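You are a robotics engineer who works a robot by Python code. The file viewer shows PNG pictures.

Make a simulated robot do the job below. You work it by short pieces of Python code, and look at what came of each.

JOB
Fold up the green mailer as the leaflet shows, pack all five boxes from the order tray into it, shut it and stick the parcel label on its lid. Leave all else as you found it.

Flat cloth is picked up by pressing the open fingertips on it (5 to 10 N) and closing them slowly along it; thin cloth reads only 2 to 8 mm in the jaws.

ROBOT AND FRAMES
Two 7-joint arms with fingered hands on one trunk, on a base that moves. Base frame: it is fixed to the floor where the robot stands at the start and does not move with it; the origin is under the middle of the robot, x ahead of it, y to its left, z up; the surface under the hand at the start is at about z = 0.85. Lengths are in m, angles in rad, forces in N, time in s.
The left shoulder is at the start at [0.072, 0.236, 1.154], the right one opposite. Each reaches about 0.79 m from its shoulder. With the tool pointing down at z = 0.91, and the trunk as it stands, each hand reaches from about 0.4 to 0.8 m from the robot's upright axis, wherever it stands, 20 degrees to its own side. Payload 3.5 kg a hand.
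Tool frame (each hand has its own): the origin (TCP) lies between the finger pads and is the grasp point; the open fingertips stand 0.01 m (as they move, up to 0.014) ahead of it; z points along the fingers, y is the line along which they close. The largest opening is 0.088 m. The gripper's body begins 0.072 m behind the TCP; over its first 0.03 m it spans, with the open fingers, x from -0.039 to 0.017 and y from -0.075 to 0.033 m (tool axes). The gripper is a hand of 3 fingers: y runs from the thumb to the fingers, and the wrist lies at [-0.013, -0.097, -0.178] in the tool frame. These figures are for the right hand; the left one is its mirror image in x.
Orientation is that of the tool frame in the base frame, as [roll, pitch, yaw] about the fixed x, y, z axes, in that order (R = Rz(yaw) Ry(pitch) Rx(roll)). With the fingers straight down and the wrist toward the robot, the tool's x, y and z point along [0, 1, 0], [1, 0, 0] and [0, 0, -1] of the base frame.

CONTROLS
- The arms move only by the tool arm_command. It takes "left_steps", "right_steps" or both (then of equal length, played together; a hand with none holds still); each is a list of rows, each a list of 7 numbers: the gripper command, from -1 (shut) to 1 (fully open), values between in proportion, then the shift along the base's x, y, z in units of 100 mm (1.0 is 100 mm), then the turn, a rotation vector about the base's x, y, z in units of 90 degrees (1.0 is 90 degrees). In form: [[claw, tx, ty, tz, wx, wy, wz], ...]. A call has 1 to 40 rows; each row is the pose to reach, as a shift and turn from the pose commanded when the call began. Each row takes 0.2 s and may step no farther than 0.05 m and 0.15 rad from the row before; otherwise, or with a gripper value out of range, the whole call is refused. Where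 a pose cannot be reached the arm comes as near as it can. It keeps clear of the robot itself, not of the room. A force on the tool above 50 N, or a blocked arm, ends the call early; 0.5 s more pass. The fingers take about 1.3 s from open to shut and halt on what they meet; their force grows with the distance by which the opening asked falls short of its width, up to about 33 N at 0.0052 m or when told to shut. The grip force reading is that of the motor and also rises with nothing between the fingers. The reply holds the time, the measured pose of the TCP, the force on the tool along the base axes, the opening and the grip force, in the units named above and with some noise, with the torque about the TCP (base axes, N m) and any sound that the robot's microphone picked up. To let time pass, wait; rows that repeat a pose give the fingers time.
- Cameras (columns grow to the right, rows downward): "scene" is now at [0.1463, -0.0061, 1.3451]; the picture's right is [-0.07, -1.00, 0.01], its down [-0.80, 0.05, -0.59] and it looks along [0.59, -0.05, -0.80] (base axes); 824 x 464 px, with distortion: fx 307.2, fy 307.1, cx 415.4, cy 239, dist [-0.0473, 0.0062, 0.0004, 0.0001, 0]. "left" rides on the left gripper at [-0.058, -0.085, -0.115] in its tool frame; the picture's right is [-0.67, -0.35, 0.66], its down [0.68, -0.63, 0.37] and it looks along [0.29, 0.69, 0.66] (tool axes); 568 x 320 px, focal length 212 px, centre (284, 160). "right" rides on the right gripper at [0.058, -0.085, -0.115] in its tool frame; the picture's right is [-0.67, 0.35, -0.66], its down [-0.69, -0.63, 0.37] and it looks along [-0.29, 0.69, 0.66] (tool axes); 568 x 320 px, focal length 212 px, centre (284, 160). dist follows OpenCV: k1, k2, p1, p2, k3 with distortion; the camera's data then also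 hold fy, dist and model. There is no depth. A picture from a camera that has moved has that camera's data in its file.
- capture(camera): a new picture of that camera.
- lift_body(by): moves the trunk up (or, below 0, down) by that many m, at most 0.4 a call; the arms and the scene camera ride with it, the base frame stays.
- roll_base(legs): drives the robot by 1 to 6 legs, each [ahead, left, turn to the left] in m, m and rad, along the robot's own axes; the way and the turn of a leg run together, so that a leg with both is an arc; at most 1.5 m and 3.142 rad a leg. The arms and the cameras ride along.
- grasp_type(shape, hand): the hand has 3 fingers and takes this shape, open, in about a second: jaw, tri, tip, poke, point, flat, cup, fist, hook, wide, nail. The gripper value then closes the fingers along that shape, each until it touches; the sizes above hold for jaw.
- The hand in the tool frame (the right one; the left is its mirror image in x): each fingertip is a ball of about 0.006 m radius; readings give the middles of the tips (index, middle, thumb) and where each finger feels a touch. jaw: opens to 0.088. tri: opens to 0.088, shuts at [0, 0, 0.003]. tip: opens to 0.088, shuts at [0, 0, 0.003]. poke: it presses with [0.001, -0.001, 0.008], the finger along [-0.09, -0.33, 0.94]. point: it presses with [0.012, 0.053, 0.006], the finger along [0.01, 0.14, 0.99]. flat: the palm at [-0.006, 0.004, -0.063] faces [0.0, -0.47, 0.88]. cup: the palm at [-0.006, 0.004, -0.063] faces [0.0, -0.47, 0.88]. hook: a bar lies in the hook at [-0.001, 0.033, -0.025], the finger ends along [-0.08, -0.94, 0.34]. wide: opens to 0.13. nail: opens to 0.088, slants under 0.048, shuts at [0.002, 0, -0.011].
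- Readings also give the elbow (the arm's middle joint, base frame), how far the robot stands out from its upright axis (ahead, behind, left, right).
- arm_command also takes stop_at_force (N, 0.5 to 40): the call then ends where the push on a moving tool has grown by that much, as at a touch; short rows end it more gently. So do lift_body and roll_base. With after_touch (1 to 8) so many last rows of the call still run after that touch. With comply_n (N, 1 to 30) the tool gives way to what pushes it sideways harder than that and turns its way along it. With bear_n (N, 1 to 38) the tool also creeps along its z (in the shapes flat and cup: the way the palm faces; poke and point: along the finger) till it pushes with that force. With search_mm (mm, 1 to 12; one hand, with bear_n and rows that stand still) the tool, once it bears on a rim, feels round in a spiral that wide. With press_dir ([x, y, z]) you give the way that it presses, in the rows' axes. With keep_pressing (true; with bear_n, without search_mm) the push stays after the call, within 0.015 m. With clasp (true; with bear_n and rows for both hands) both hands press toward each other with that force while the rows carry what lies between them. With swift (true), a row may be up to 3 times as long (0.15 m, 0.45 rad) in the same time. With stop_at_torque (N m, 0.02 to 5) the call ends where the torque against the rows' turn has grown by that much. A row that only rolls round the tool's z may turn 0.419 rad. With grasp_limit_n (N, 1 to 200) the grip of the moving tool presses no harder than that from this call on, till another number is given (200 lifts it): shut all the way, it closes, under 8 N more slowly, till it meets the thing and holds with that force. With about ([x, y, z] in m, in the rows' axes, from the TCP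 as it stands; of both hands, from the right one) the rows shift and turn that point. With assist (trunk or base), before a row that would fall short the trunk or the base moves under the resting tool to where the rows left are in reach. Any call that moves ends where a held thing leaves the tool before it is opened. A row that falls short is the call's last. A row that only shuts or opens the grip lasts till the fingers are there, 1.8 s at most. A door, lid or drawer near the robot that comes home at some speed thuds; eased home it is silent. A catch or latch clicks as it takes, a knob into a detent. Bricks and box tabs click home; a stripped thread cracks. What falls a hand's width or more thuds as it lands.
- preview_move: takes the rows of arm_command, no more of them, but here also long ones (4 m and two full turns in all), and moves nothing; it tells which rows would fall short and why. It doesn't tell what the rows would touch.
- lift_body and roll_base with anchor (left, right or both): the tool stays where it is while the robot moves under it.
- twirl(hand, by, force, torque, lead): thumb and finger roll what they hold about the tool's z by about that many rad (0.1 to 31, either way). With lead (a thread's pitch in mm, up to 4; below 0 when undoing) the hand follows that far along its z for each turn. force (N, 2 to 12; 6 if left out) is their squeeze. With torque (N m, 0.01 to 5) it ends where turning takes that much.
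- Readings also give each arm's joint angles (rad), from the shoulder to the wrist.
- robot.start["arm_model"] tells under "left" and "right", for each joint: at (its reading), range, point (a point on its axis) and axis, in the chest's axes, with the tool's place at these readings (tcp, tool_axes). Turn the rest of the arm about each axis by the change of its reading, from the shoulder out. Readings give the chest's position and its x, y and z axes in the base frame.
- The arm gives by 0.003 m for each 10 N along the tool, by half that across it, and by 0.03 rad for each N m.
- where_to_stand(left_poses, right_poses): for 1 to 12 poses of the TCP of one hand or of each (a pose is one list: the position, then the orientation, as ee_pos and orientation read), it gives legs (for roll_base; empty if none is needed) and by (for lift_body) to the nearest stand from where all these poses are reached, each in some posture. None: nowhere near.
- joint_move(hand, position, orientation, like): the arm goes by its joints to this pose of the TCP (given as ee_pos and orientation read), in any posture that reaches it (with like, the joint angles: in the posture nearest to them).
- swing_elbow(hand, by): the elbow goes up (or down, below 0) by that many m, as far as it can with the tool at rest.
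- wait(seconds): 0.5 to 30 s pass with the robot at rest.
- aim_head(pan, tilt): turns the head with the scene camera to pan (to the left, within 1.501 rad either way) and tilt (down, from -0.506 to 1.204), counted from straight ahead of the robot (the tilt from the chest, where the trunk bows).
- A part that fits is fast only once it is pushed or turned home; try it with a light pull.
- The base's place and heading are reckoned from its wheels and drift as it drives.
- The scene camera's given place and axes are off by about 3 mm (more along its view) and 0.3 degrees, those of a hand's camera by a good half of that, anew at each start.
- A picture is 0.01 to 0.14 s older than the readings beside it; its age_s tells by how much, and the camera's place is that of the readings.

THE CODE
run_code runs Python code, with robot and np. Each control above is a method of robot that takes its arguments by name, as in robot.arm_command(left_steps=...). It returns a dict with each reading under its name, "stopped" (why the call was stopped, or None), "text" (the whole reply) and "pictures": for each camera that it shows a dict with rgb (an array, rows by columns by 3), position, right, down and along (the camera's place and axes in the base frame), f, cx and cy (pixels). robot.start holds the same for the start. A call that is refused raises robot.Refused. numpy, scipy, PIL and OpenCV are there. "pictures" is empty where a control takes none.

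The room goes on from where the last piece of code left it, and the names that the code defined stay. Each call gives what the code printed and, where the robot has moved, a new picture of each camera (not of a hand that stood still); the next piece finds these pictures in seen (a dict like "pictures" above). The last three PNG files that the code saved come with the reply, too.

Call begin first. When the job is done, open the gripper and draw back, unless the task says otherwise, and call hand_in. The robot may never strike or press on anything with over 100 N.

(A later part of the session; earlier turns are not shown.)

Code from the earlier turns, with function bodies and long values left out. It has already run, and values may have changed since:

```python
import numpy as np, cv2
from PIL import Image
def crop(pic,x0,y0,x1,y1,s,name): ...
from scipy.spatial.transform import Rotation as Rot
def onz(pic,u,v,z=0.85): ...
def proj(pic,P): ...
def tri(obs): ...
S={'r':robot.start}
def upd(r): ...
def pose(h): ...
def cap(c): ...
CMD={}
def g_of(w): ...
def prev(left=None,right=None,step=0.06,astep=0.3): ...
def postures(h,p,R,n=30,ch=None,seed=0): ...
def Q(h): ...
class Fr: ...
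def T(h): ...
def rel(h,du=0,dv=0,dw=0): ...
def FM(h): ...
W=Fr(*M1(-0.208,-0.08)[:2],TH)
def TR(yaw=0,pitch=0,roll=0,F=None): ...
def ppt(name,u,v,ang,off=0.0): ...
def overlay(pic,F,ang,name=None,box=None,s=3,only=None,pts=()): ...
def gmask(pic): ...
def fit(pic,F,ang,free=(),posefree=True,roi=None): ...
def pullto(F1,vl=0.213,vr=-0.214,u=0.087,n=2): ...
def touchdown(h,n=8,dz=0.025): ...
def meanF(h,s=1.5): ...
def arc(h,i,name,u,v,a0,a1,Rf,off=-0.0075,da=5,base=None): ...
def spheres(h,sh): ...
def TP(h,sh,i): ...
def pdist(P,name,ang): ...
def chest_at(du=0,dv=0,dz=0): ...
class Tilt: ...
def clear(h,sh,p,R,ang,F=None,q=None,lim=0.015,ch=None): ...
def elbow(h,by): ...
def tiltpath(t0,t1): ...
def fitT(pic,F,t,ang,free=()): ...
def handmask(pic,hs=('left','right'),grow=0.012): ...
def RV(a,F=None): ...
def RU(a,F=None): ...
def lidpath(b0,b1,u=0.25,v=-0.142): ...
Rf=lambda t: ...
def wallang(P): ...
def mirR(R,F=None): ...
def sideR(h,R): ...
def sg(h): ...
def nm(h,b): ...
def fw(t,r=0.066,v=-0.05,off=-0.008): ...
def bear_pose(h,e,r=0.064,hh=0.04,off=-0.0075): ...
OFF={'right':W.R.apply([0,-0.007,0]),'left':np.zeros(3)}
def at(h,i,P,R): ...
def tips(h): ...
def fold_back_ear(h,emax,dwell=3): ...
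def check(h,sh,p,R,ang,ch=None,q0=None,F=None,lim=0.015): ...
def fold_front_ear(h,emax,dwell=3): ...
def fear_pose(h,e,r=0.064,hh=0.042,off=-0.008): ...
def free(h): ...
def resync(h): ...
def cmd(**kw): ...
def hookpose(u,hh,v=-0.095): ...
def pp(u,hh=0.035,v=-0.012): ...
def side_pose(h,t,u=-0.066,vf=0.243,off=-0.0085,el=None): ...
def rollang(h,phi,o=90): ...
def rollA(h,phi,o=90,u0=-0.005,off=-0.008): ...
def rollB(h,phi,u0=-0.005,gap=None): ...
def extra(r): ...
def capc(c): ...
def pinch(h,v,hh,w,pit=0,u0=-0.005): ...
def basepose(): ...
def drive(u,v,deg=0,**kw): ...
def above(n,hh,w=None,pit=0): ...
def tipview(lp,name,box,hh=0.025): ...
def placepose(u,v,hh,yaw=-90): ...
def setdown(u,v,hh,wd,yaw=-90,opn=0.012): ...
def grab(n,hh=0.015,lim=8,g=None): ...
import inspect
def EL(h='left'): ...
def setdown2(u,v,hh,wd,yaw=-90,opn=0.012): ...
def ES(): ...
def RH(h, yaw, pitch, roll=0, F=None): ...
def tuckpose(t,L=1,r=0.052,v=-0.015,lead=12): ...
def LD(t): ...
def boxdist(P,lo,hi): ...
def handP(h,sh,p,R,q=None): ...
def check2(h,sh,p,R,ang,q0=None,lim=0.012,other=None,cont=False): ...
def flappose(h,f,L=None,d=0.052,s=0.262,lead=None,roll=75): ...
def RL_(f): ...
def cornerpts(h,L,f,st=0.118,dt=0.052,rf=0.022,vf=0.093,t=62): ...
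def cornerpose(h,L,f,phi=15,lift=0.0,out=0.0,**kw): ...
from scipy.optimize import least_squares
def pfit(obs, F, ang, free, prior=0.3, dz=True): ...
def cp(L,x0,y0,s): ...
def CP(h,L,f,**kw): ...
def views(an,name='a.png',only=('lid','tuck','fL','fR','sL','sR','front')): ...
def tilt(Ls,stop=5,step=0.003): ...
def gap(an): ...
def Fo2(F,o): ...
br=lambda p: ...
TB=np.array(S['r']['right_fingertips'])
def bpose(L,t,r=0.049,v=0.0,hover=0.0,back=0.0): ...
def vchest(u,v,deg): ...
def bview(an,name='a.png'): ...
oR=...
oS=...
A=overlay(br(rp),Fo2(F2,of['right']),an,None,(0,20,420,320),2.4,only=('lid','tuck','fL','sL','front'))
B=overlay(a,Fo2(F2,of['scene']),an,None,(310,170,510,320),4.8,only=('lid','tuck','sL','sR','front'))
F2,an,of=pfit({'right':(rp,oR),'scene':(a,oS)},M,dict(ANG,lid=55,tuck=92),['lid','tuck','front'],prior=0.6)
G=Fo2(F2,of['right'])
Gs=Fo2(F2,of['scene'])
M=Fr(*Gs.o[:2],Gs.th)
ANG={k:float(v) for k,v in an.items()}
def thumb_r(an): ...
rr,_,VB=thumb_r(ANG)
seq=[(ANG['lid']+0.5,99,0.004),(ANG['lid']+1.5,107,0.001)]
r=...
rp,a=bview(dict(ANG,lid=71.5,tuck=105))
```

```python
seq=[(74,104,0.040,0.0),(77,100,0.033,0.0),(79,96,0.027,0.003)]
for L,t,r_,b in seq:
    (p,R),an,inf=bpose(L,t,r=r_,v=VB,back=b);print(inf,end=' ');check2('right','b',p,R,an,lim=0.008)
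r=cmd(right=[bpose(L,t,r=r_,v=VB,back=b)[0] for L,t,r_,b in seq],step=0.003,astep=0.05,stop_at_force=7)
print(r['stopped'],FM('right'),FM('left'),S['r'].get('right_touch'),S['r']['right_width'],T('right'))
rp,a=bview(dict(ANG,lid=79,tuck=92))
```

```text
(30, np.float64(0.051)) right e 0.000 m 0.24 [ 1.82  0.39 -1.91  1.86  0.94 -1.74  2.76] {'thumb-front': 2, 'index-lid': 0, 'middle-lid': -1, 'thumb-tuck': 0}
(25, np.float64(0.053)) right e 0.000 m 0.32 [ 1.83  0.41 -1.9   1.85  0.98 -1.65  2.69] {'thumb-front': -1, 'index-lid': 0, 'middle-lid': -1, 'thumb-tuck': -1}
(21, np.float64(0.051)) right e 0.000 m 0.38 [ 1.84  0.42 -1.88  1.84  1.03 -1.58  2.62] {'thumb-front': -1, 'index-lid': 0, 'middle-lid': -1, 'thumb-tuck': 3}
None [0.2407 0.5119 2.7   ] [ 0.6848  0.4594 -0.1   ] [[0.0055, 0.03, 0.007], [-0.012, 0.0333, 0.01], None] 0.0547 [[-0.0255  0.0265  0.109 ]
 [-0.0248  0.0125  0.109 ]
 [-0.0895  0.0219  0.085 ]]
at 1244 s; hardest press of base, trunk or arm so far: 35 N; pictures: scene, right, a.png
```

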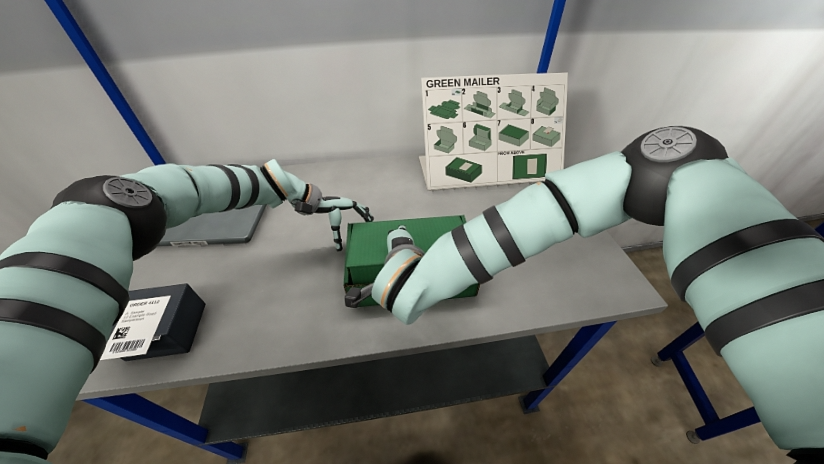

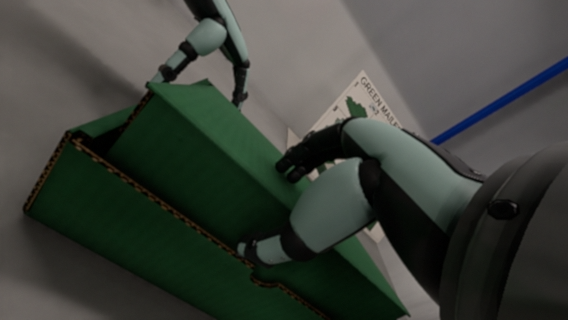

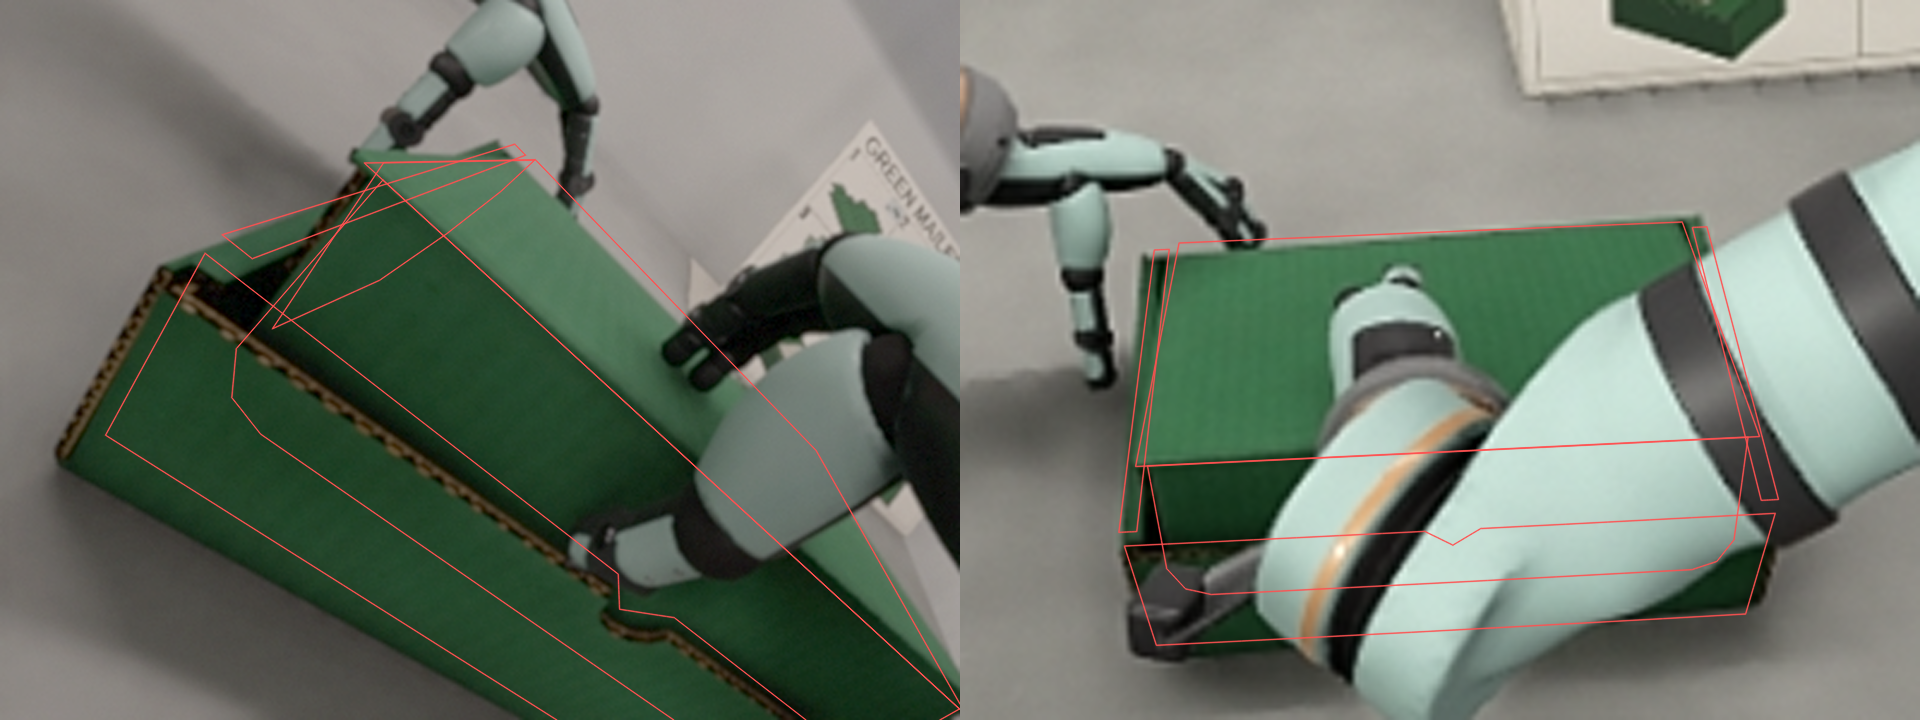

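```python
def fpose(u,v,hh,pit):
    R=TR(0,pit,0,M);return (M(u,v,hh)-R.apply((TB[0]+TB[1])/2)-OFF['right'],R)
seq=[fpose(-0.027,0.019,0.109,8),fpose(-0.03,0.019,0.108,-7)]
print(prev(right=seq+[fpose(-0.032,0.019,0.085,-7)])[:60])
r=cmd(right=seq,step=0.004,astep=0.06,stop_at_force=6);print(r['stopped'],FM('right'),T('right'))
for hh in(0.100,0.094,0.090,0.087,0.084,0.081):
    r=cmd(right=[fpose(-0.032,0.019,hh,-7)],step=0.002,stop_at_force=7);print(hh,r['stopped'],FM('right'),T('right')[0],S['r'].get('right_touch'))
    if r['stopped'] or FM('right')[2]>10: break
rp,a=bview(dict(ANG,lid=90,tuck=88))
```

```text
every row is in reach
right fingertips at the last pose, as now bent (base frame): [[0.508, -0.312, 0.939], [0.504, -0.326, 0.939], [0.443, -0.294, 0.948]]
every row is in reach
right fingertips at the last pose, as 
None [ 0.606  -0.2068  1.9   ] [[-0.029   0.0263  0.1057]
 [-0.0305  0.0116  0.1066]
 [-0.0961  0.0215  0.1153]]
0.1 None [-0.3534 -1.084   1.8   ] [-0.0325  0.0273  0.0999] [None, [-0.0102, 0.0329, 0.0099], None]
0.094 None [-0.8882  0.1051  2.5   ] [-0.0314  0.0278  0.0928] [None, [-0.0107, 0.0337, 0.0097], None]
0.09 None [-0.0907  1.1366  1.6   ] [-0.0315  0.0289  0.0892] [None, [-0.0097, 0.0342, 0.0098], None]
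0.087 None [-0.7077  0.489   2.8   ] [-0.0328  0.0263  0.0863] [None, [-0.0087, 0.0341, 0.01], None]
0.084 None [ 0.5382 -0.0186  2.7   ] [-0.0331  0.0256  0.0827] [None, [-0.0084, 0.0337, 0.009], None]
0.081 None [ 0.2636 -0.4365  1.2   ] [-0.0331  0.0252  0.08  ] [[0.0081, 0.0359, 0.0105], [-0.0085, 0.0348, 0.0096], None]
at 1254 s; hardest press of base, trunk or arm so far: 35 N; pictures: scene, right, left, a.png
```

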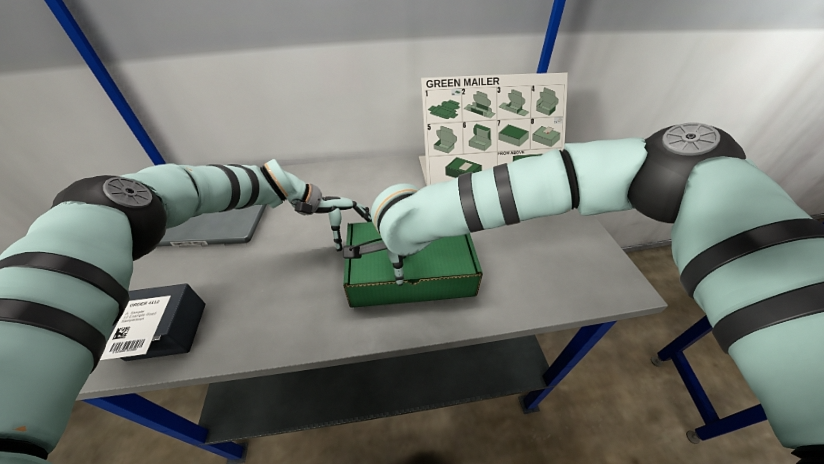

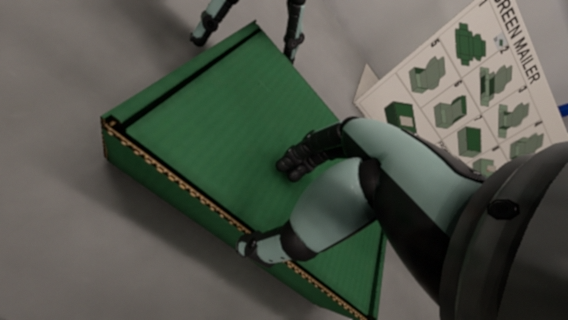

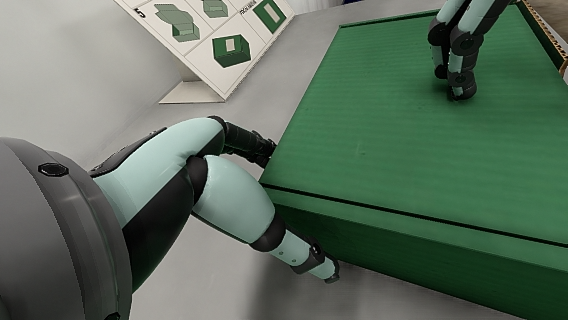

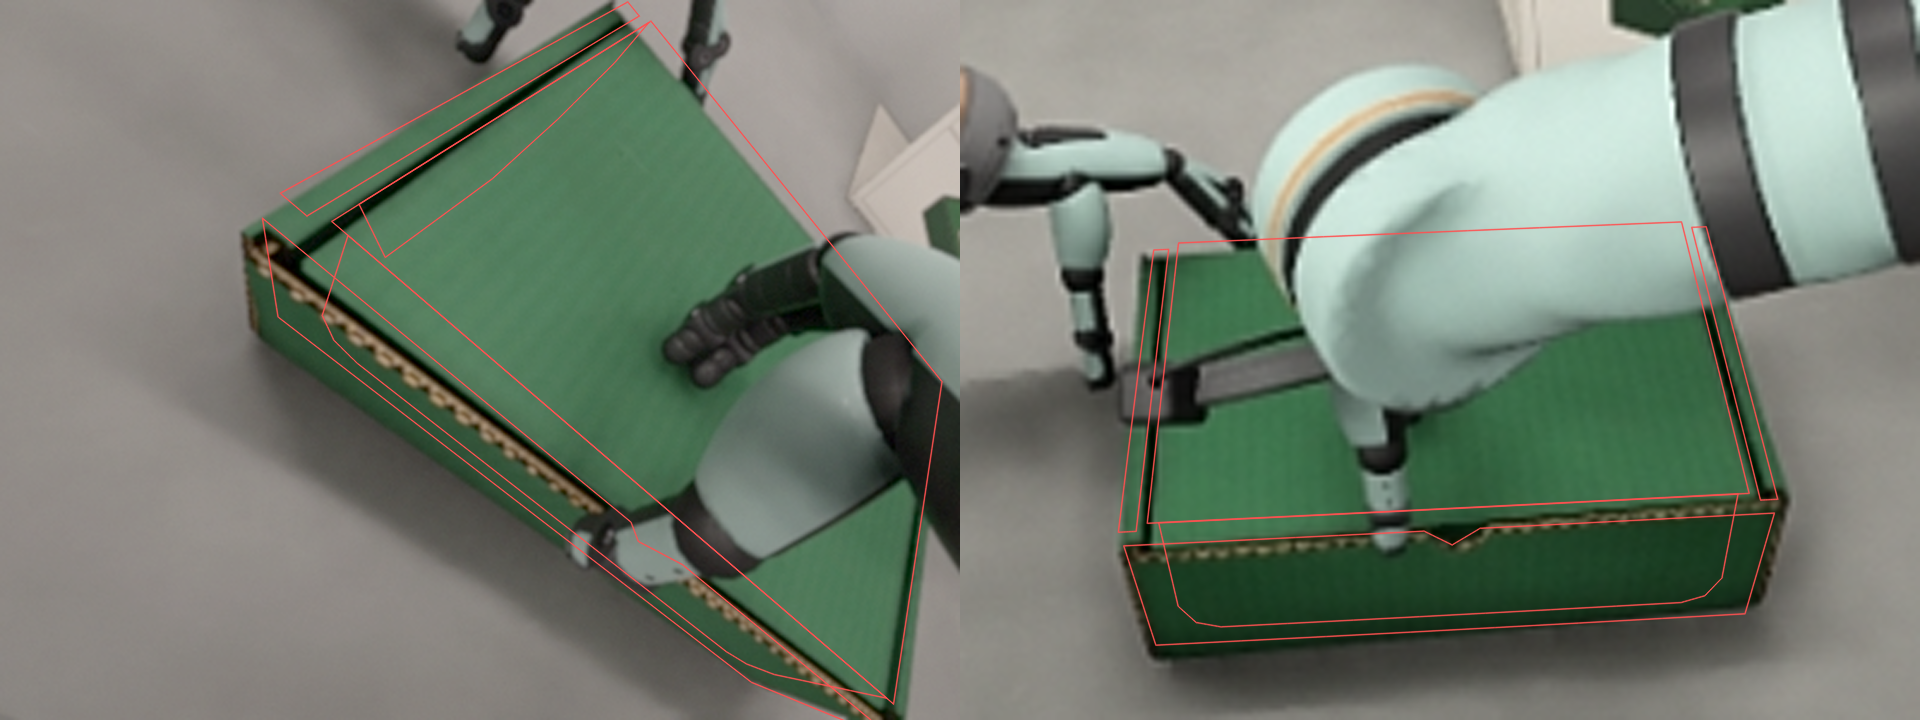

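```python
for hh in(0.079,0.077,0.075):
    r=cmd(right=[fpose(-0.032,0.019,hh,-7)],step=0.001,stop_at_force=4);print(hh,r['stopped'],FM('right'),T('right')[0],S['r'].get('right_touch'))
    if r['stopped'] or FM('right')[2]>6: break
r=upd(robot.wait(seconds=5));print(FM('right'))
lp0=cap('left')
cmd(right=[fpose(-0.032,0.019,0.10,-7)],step=0.003);print(S['r'].get('right_touch'))
lp1=cap('left')
cmd(right=[fpose(-0.04,0.0,0.16,0),(M(-0.05,-0.24,0.24),RH('right',40,30))])
r=upd(robot.wait(seconds=10));lp2=cap('left')
Image.fromarray(np.hstack([cv2.resize(p['rgb'][:,250:],None,fx=2,fy=2,interpolation=cv2.INTER_CUBIC) for p in(lp0,lp1,lp2)])).save('a.png')
```

```text
0.079 None [0.3687 0.4518 3.9   ] [-0.0318  0.0266  0.0795] [None, [-0.008, 0.0344, 0.0098], None]
0.077 None [ 0.467  -1.0009  5.3   ] [-0.0317  0.0274  0.0782] [[0.0078, 0.0357, 0.0101], [-0.0075, 0.0328, 0.0101], None]
0.075 stopped in row 2 (right hand): the force on the tool changed by as much as was asked; the commanded pose now lies on the row's line, as far along as the tool got [0.5568 0.5196 3.4   ] [-0.0328  0.0276  0.0793] [None, [-0.0091, 0.0342, 0.0099], None]
[0.0043 0.6074 3.56  ]
None
at 1277 s; hardest press of base, trunk or arm so far: 35 N; pictures: scene, right, a.png
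```

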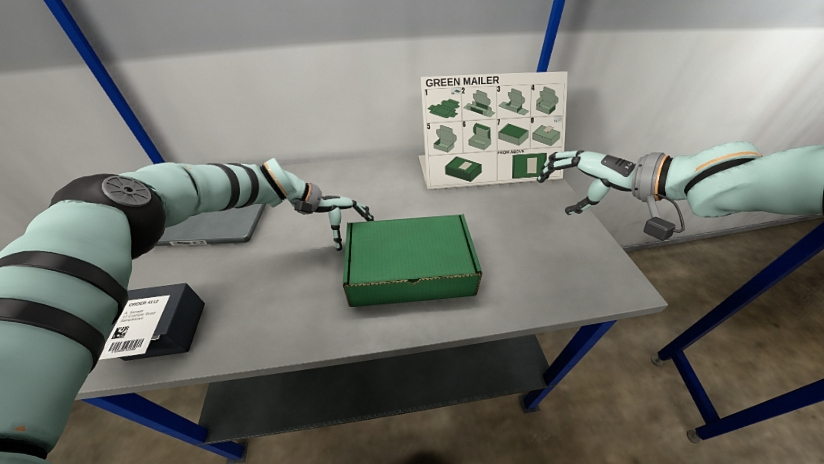

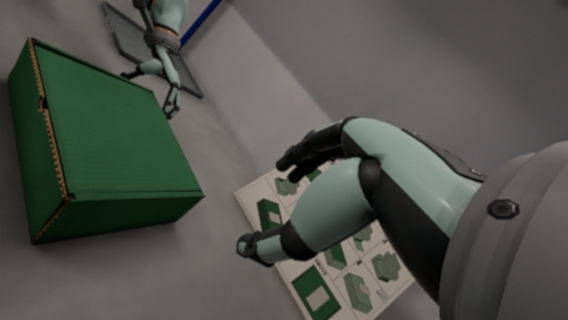

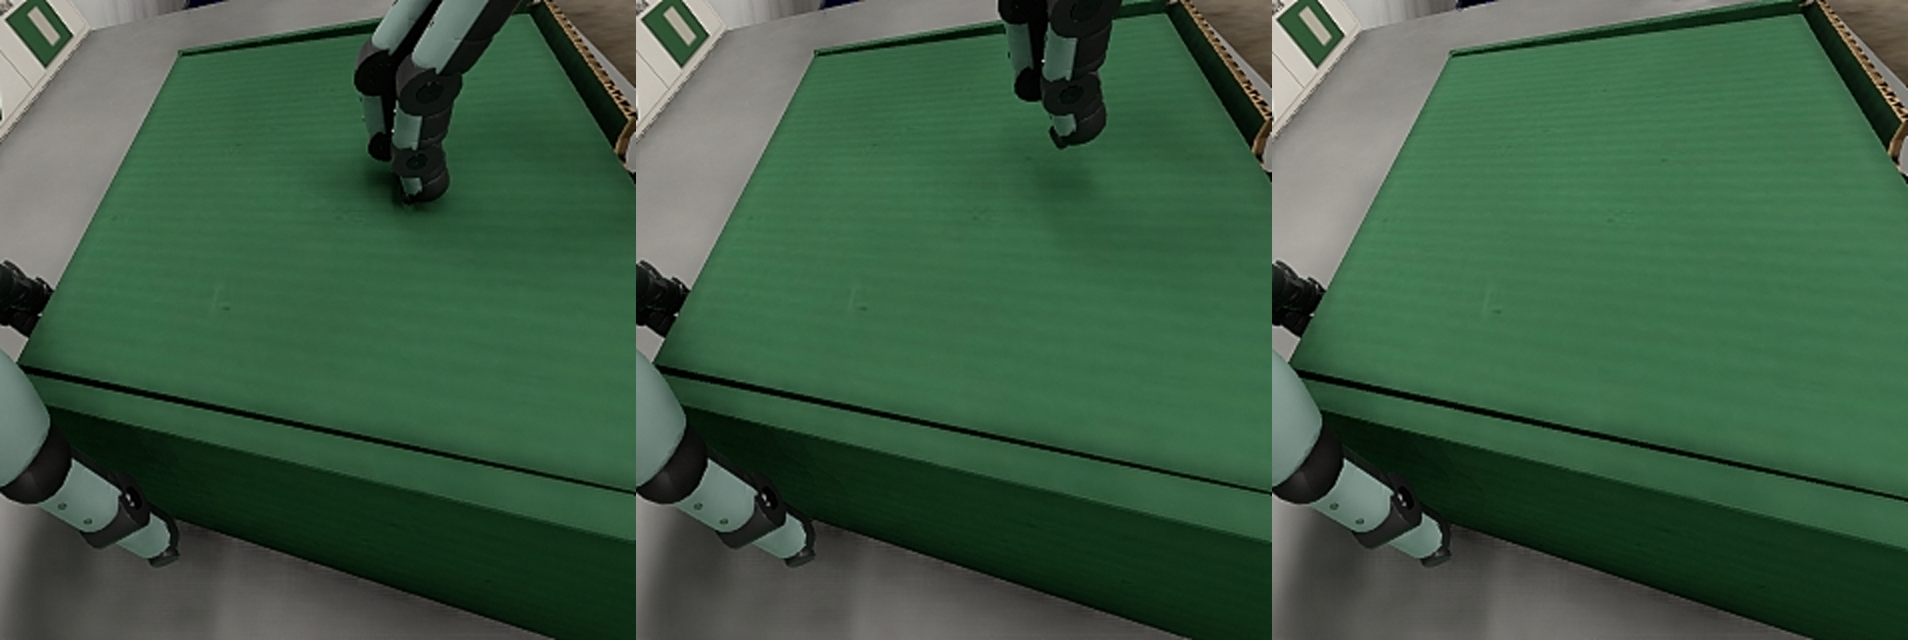

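```python
cmd(left=[(rel('left',0.008),None),(rel('left',0.01,0.03,0.03),None),(rel('left',0.0,0.09,0.10),None)],step=0.01)
P=[(M(-0.03,0.26,0.25),RH('left',45,30))]
t=prev(left=P)
if 'every row' in t: cmd(left=P)
ANG.update(lid=91.5,tuck=88)
a=cap('scene');M,_=fit(a,M,ANG,free=[],roi=handmask(a))
crop(a,410,60,590,200,6,'a.png')
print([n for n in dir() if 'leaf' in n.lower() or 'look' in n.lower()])
print(Q('left'),Q('right'),ES())
for px in[(431,189),(563,179),(421,77),(567,72)]: print(W.inv(onz(a,*px,0.85)) if px[1]>100 else '')
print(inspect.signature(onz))
```

```text
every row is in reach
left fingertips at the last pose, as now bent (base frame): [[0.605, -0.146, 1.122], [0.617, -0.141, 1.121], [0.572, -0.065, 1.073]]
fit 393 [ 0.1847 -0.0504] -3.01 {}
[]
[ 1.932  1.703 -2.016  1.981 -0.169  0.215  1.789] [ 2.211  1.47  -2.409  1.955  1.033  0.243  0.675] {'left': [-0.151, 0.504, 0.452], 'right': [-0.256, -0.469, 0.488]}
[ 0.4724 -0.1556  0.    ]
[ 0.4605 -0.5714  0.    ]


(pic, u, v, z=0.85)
at 1284 s; hardest press of base, trunk or arm so far: 35 N; pictures: scene, left, a.png
```

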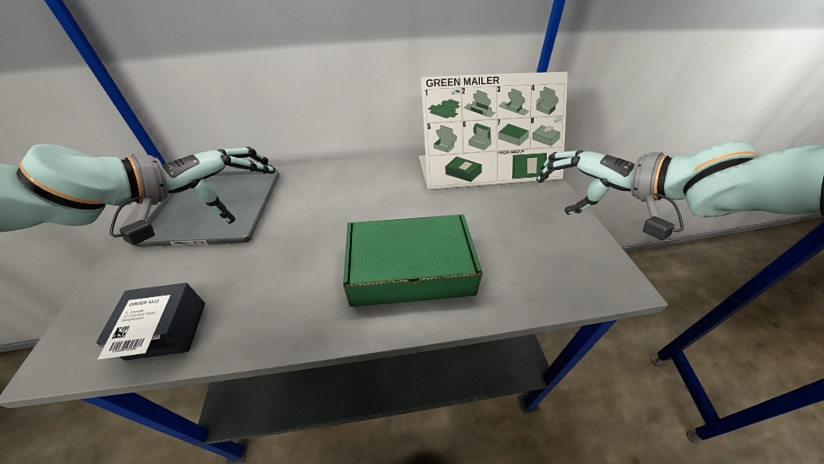

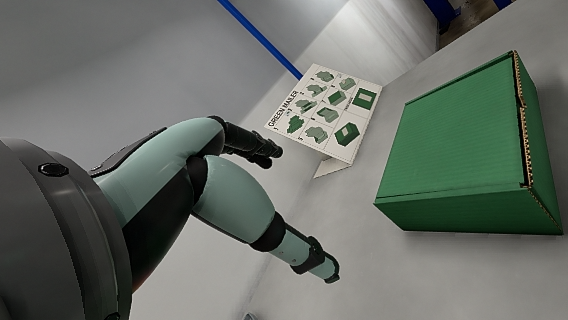

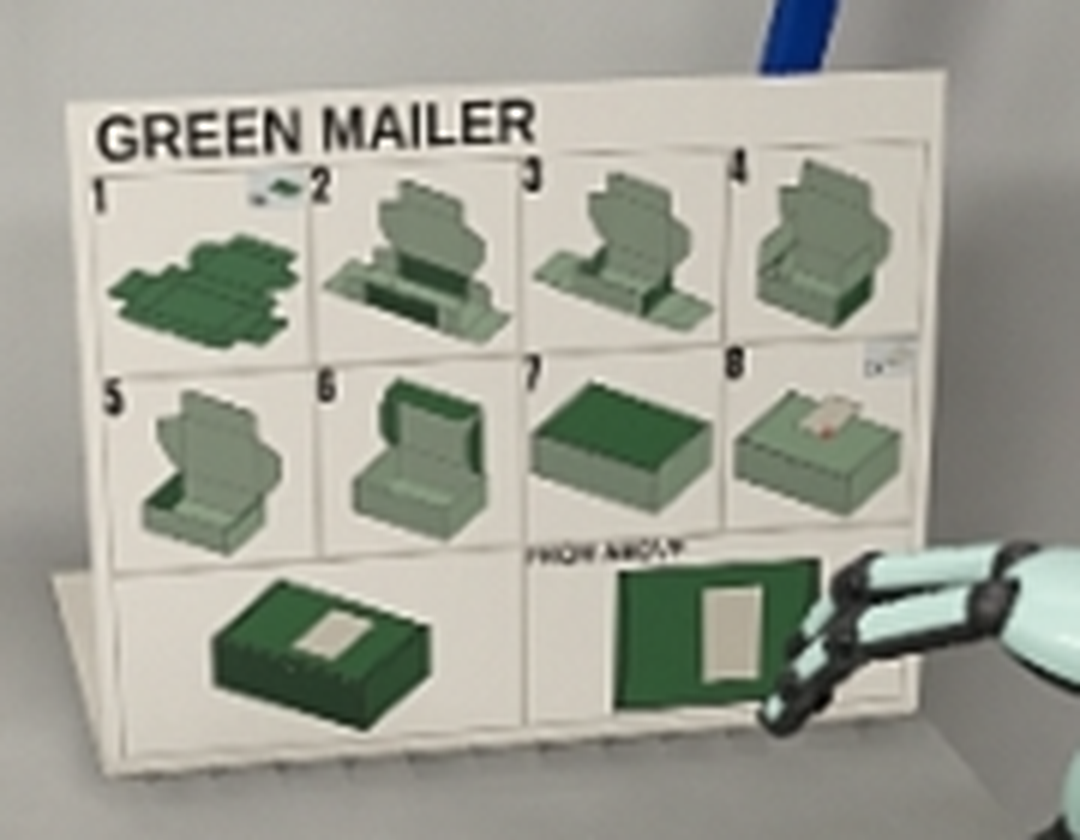

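```python
def camR(h,R):
    s=-1 if h=='left' else 1
    return R.apply([s*0.058,-0.085,-0.115]),R.apply([-s*0.29,0.69,0.66])
drive(-0.52,0.20,0)
print(W.inv(pose('left')[0]),W.inv(pose('right')[0]),Q('left'),Q('right'))
RLb=TR(0,65)
pv=W(-0.04,0.445,0.13)
for m,q,el in postures('left',pv,RLb)[:5]: print(round(m,2),np.round(q,2),W.inv(el))
print(prev(left=[(pv,RLb)])[:200])
```

```text
base [-0.5213  0.2012] 0.0 None ['hardest press of base, trunk or arm so far: 35 N', 'stops so far: 1']
[0.0018 0.4733 0.2511] [ 0.0145 -0.025   0.2364] [ 1.908  1.703 -1.991  1.979 -0.152  0.215  1.772] [ 2.215  1.468 -2.414  1.955  1.03   0.248  0.681]
0.34 [-0.12  0.04 -0.    2.18  0.11 -0.21  0.04] [-0.5171  0.4557  0.0341]
0.34 [-0.12 -0.05  0.05  2.18  0.54 -0.24 -0.42] [-0.5157  0.4298  0.0339]
0.34 [-0.12  0.03  0.    2.18  0.19 -0.22 -0.04] [-0.5171  0.4514  0.0339]
0.34 [-0.12  0.12 -0.05  2.18 -0.27 -0.23  0.47] [-0.517   0.4777  0.0358]
0.34 [-0.11  0.17 -0.08  2.18 -0.47 -0.25  0.73] [-0.516   0.4926  0.0378]
every row is in reach
left fingertips at the last pose, as now bent (base frame): [[0.452, 0.169, 1.024], [0.456, 0.182, 1.024], [0.411, 0.185, 0.934]]
every row is in reach
left fingertips at the last pose, as now bent (base frame): [[0.452, 0.169, 1.024], [0.456, 0.182, 1.024], [0.411, 0.185, 0.934]]
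at 1286 s; hardest press of base, trunk or arm so far: 35 N; pictures: scene, right, left
```

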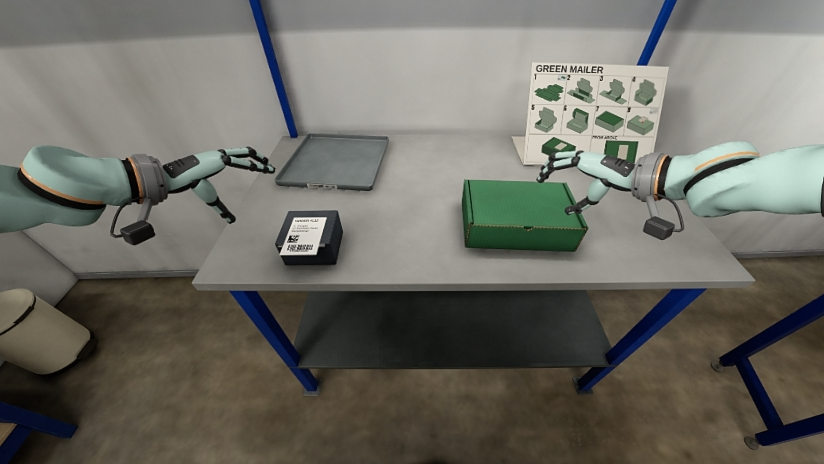

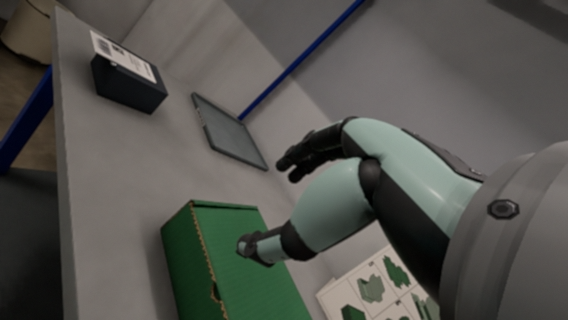

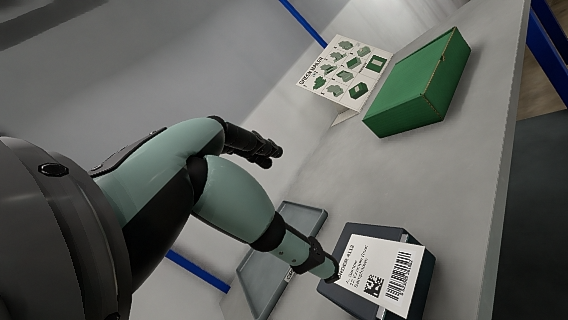

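```python
lpA=cap('left');spA=cap('scene')
Rr=TR(65,55);pr=W(0.02,0.28,0.15)
P=[(W(-0.02,0.12,0.22),TR(55,45)),(pr,Rr)]
t=prev(right=P)
if 'every row' in t: cmd(right=P)
P=[(W(-0.03,0.47,0.2),TR(-15,50)),(W(-0.045,0.445,0.14),TR(0,60))]
t=prev(left=P)
if 'every row' in t: cmd(left=P)
print(Q('left'),Q('right'),ES())
lp=cap('left');rp=cap('right')
crop(lpA,300,200,460,320,6,'c.png')
```

```text
every row is in reach
right fingertips at the last pose, as now bent (base frame): [[0.458, 0.025, 1.028], [0.47, 0.015, 1.028], [0.437, -0.009, 0.972]]
every row is in reach
left fingertips at the last pose, as now bent (base frame): [[0.451, 0.169, 1.032], [0.455, 0.183, 1.032], [0.403, 0.187, 0.946]]
[ 0.288  1.079 -0.782  2.3   -0.545 -1.29   2.056] [ 1.477  0.703 -1.733  1.583  1.47   0.637 -0.281] {'left': [-0.401, 0.694, 0.18], 'right': [-0.175, -0.127, 0.317]}
at 1293 s; hardest press of base, trunk or arm so far: 35 N; pictures: scene, right, left, c.png
```

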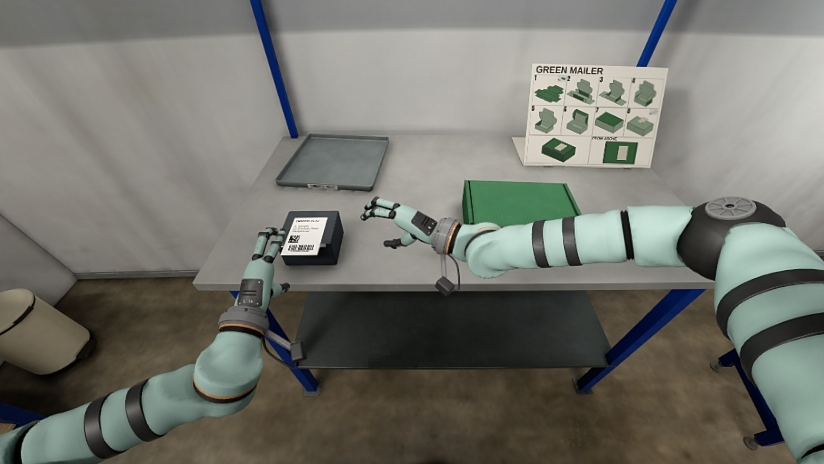

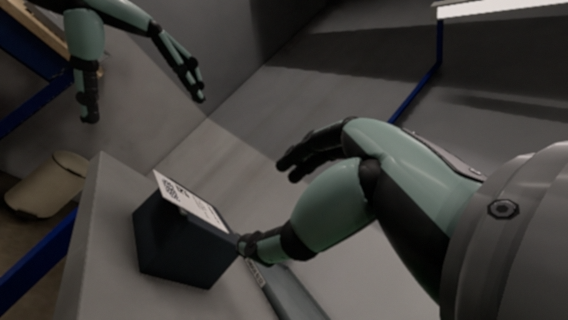

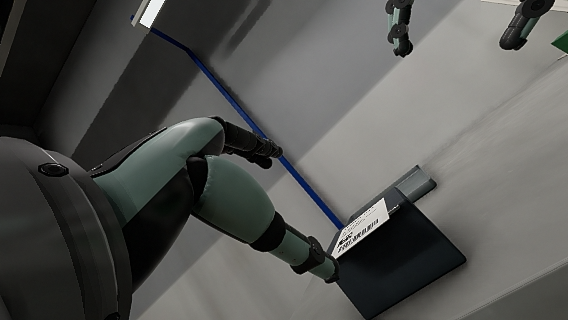

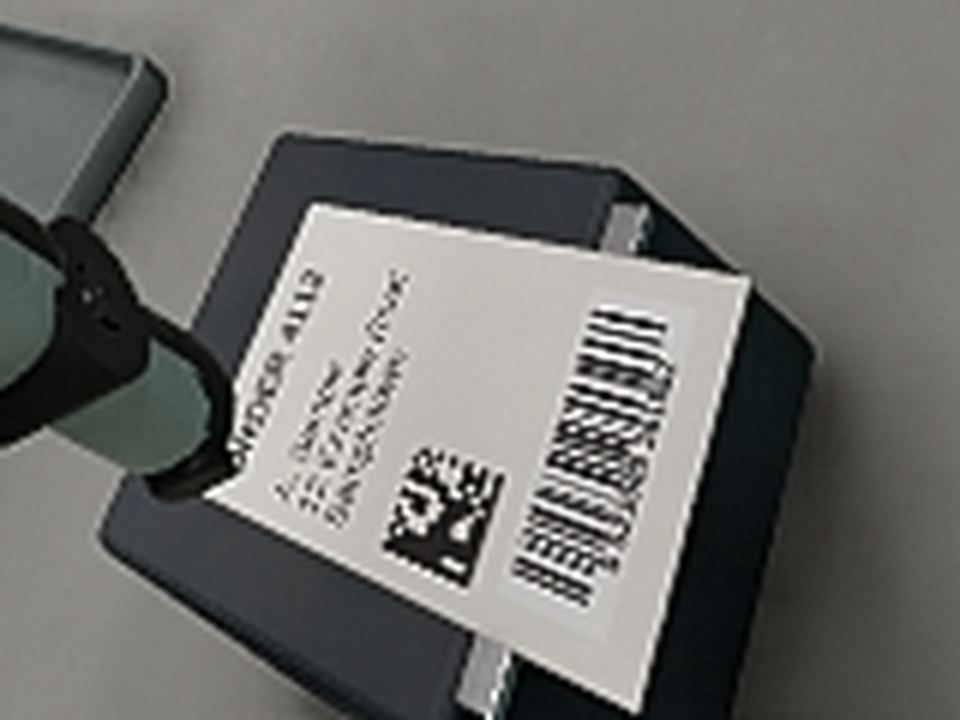

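```python
crop(br(lp),315,180,435,280,8,'a.png');crop(br(rp),125,155,255,255,8,'b.png');crop(spA,265,200,355,275,10,'c.png')
```

```text
at 1293 s; hardest press of base, trunk or arm so far: 35 N; pictures: a.png, b.png, c.png
```

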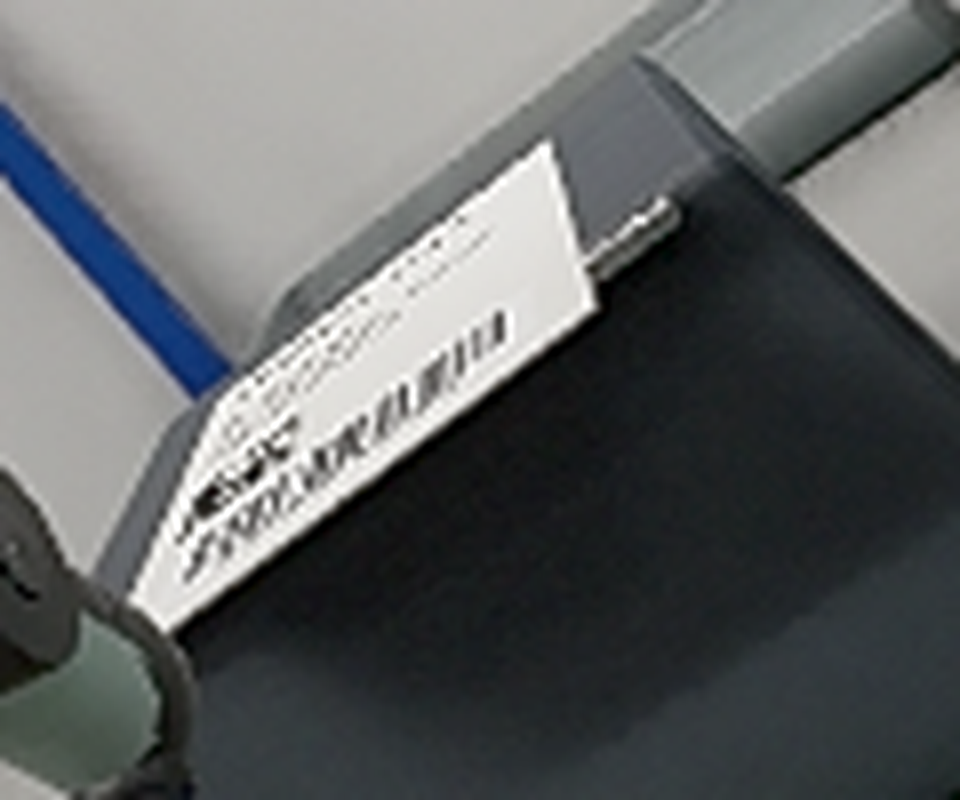

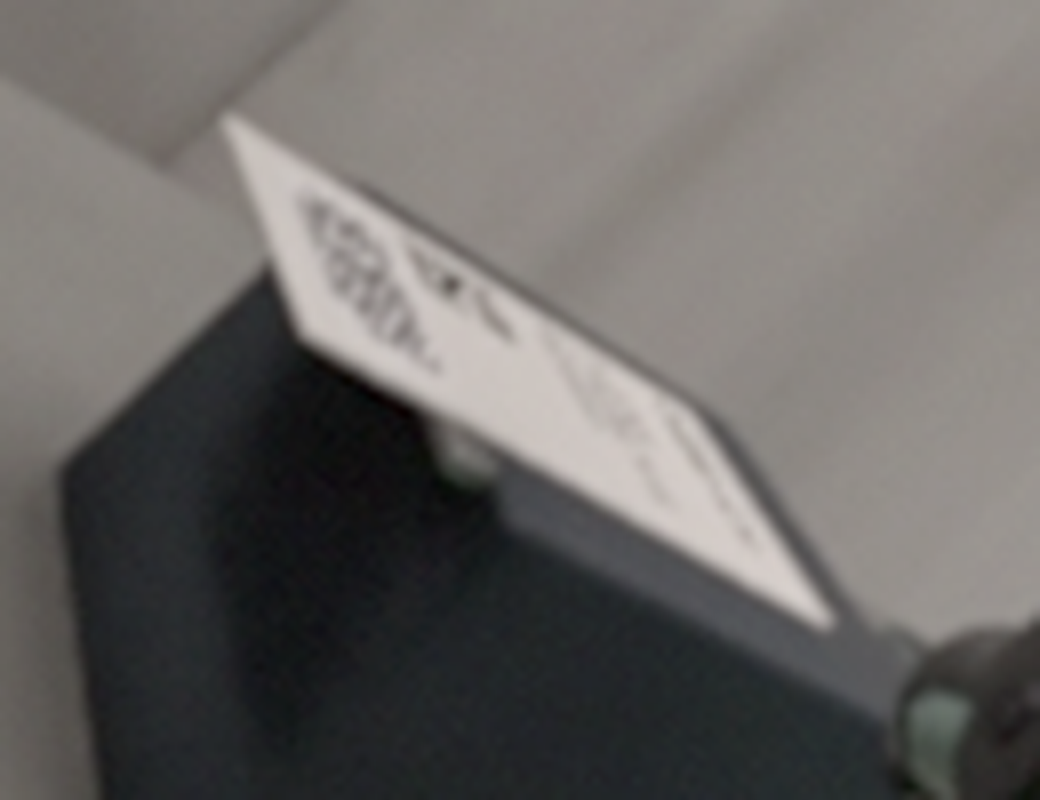

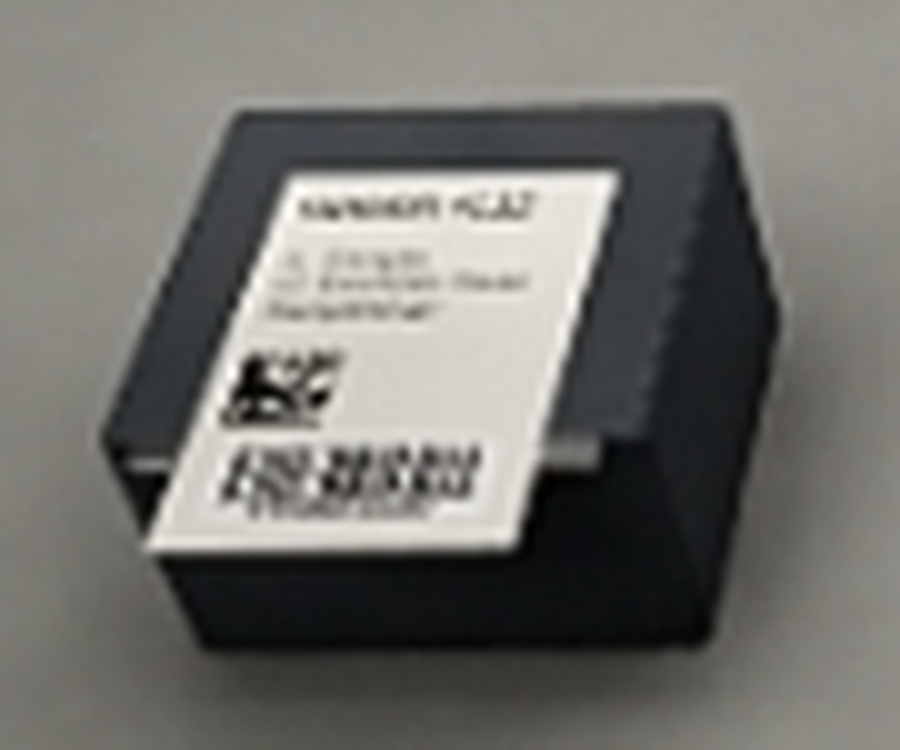

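```python
def px(x0,y0,s,x,y): return (x0+x/s-0.5,y0+y/s-0.5)
# corners: NL,NR,FR,FL
OBS={'lpA':(lpA,{'NL':px(300,200,6,639,715),'NR':px(300,200,6,753,277),'FR':px(300,200,6,313,202)}),
 'lp':(lp,{'NR':px(315,180,8,600,307),'FR':px(315,180,8,550,140),'FL':px(315,180,8,228,385)}),
 'rp':(rp,{'NL':px(125,155,8,220,110),'NR':px(125,155,8,300,338),'FR':px(125,155,8,840,632),'FL':px(125,155,8,690,410)}),
 'sp':(spA,{'NL':px(265,200,10,142,553),'NR':px(265,200,10,515,548),'FR':px(265,200,10,621,171),'FL':px(265,200,10,289,174)})}
for c in('NL','NR','FR','FL'):
    P,e=tri([(p,*d[c]) for p,d in OBS.values() if c in d]);print(c,W.inv(P),np.round(np.array(e)*1e3,1))
CS={'NL':(-1,1),'NR':(-1,-1),'FR':(1,-1),'FL':(1,1)}
def labfit(keys,x0,size=True):
    def pts(x): 
        R=Rot.from_euler('xyz',x[3:6]);a_,b_=(x[6],x[7]) if size else (0.06,0.04)
        return {c:W(*(x[:3]+R.apply([s[0]*a_,s[1]*b_,0]))) for c,s in CS.items()}
    def res(x):
        P=pts(x);return np.concatenate([proj(OBS[k][0],P[c])[0]-OBS[k][1][c] for k in keys for c in OBS[k][1]]+[(x[3:5])*10,(x[6:]-[0.06,0.04])*10])
    s=least_squares(res,x0);print(keys,np.round(s.x[:3],4),np.round(np.degrees(s.x[3:6]),1),np.round(s.x[6:]*2,4),'rms',np.sqrt(np.mean(s.fun**2)).round(2));return s.x
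x0=np.array([0.08,0.445,0.075,0,0,0,0.06,0.04])
xa=labfit(list(OBS),x0);xl=labfit(['lpA','lp'],x0);xl2=labfit(['lpA','lp'],x0,False);labfit(['rp'],x0,False);labfit(['sp'],x0,False)
print('bar',W.inv(tri([(lpA,*px(300,200,6,652,208)),(lp,*px(315,180,8,675,200))])[0]),'disp corner',W.inv(tri([(lpA,*px(300,200,6,622,170)),(lp,*px(315,180,8,728,157))])[0]))
```

```text
NL [0.021  0.4864 0.0768] [3.  3.7 3.2]
NR [0.0231 0.4105 0.0761] [1.9 2.5 3.5 4. ]
FR [0.1381 0.4118 0.0771] [1.3 2.5 2.6 4. ]
FL [0.1319 0.4847 0.0794] [1.5 3.  3. ]
['lpA', 'lp', 'rp', 'sp'] [0.0792 0.4498 0.0773] [ 0.2 -0.6  0.4] [0.114  0.0756] rms 1.46
['lpA', 'lp'] [0.0807 0.4505 0.0783] [ 0.3 -0.6  0.3] [0.1145 0.0755] rms 0.4
['lpA', 'lp'] [0.0826 0.4514 0.0785] [1.7 0.5 0.5] [0.12 0.08] rms 1.16
['rp'] [0.0818 0.4583 0.0735] [ 0.6 -0.2  1.5] [0.12 0.08] rms 0.12
['sp'] [0.098  0.4546 0.0593] [ 0.  -0.   0.8] [0.12 0.08] rms 0.04
bar [0.0481 0.4001 0.0765] disp corner [0.0583 0.392  0.075 ]
at 1293 s; hardest press of base, trunk or arm so far: 35 N; pictures: none, as the robot has not moved
```

```python
LY=-18
def lpose(du,pit=88,dz=0.0):
    R=TR(LY,0)*Rot.identity();R=TR(LY,pit)
    return (W(0.0365+du,0.4505,0.078+dz)-R.apply([0,0,0.003]),R)
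for m,q,el in postures('left',*lpose(0))[:3]: print(round(m,2),np.round(q,2),W.inv(el))
P=[lpose(-0.075,75,0.03)+(g_of(0.034),),lpose(-0.04)]
t=prev(left=P+[lpose(0)])
if 'every row' in t: cmd(left=P,step=0.02)
print(Q('left'),EL())
lp=cap('left');rp=cap('right')
def labpts(x):
    R=Rot.from_euler('xyz',x[3:6]);return [W(*(x[:3]+R.apply([s[0]*x[6],s[1]*x[7],0]))) for s in CS.values()]
def drawlab(pic,P,box,s,extra_pts=()):
    im=overlay(br(pic),M,ANG,None,box,s,only=[],pts=extra_pts)
    q=((proj(pic,np.array(P))-box[:2]+0.5)*s-0.5);cv2.polylines(im,[np.round(q*16).astype(np.int32)],True,(255,60,60),1,cv2.LINE_AA,4);return im
Image.fromarray(np.hstack([drawlab(lp,labpts(xl),(220,60,420,260),4,tips('left')),drawlab(rp,labpts(xl),(60,70,260,270),4,tips('left'))])).save('a.png')
```

```text
1.14 [ 0.43  0.79 -0.84  1.38  0.72  1.27 -0.6 ] [-0.3592  0.6318  0.1271]
1.13 [ 0.53  0.86 -1.05  1.38  0.84  1.42 -0.7 ] [-0.3378  0.6417  0.1499]
1.13 [ 0.65  0.91 -1.26  1.38  0.93  1.56 -0.79] [-0.3161  0.6454  0.1712]
every row is in reach
left fingertips at the last pose, as now bent (base frame): [[0.504, 0.161, 0.978], [0.513, 0.173, 0.978], [0.503, 0.168, 0.878]]
[ 0.061  0.262 -0.023  1.531 -0.316  0.874  0.194] [-0.46   0.522  0.042]
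at 1296 s; hardest press of base, trunk or arm so far: 35 N; pictures: scene, left, a.png
```

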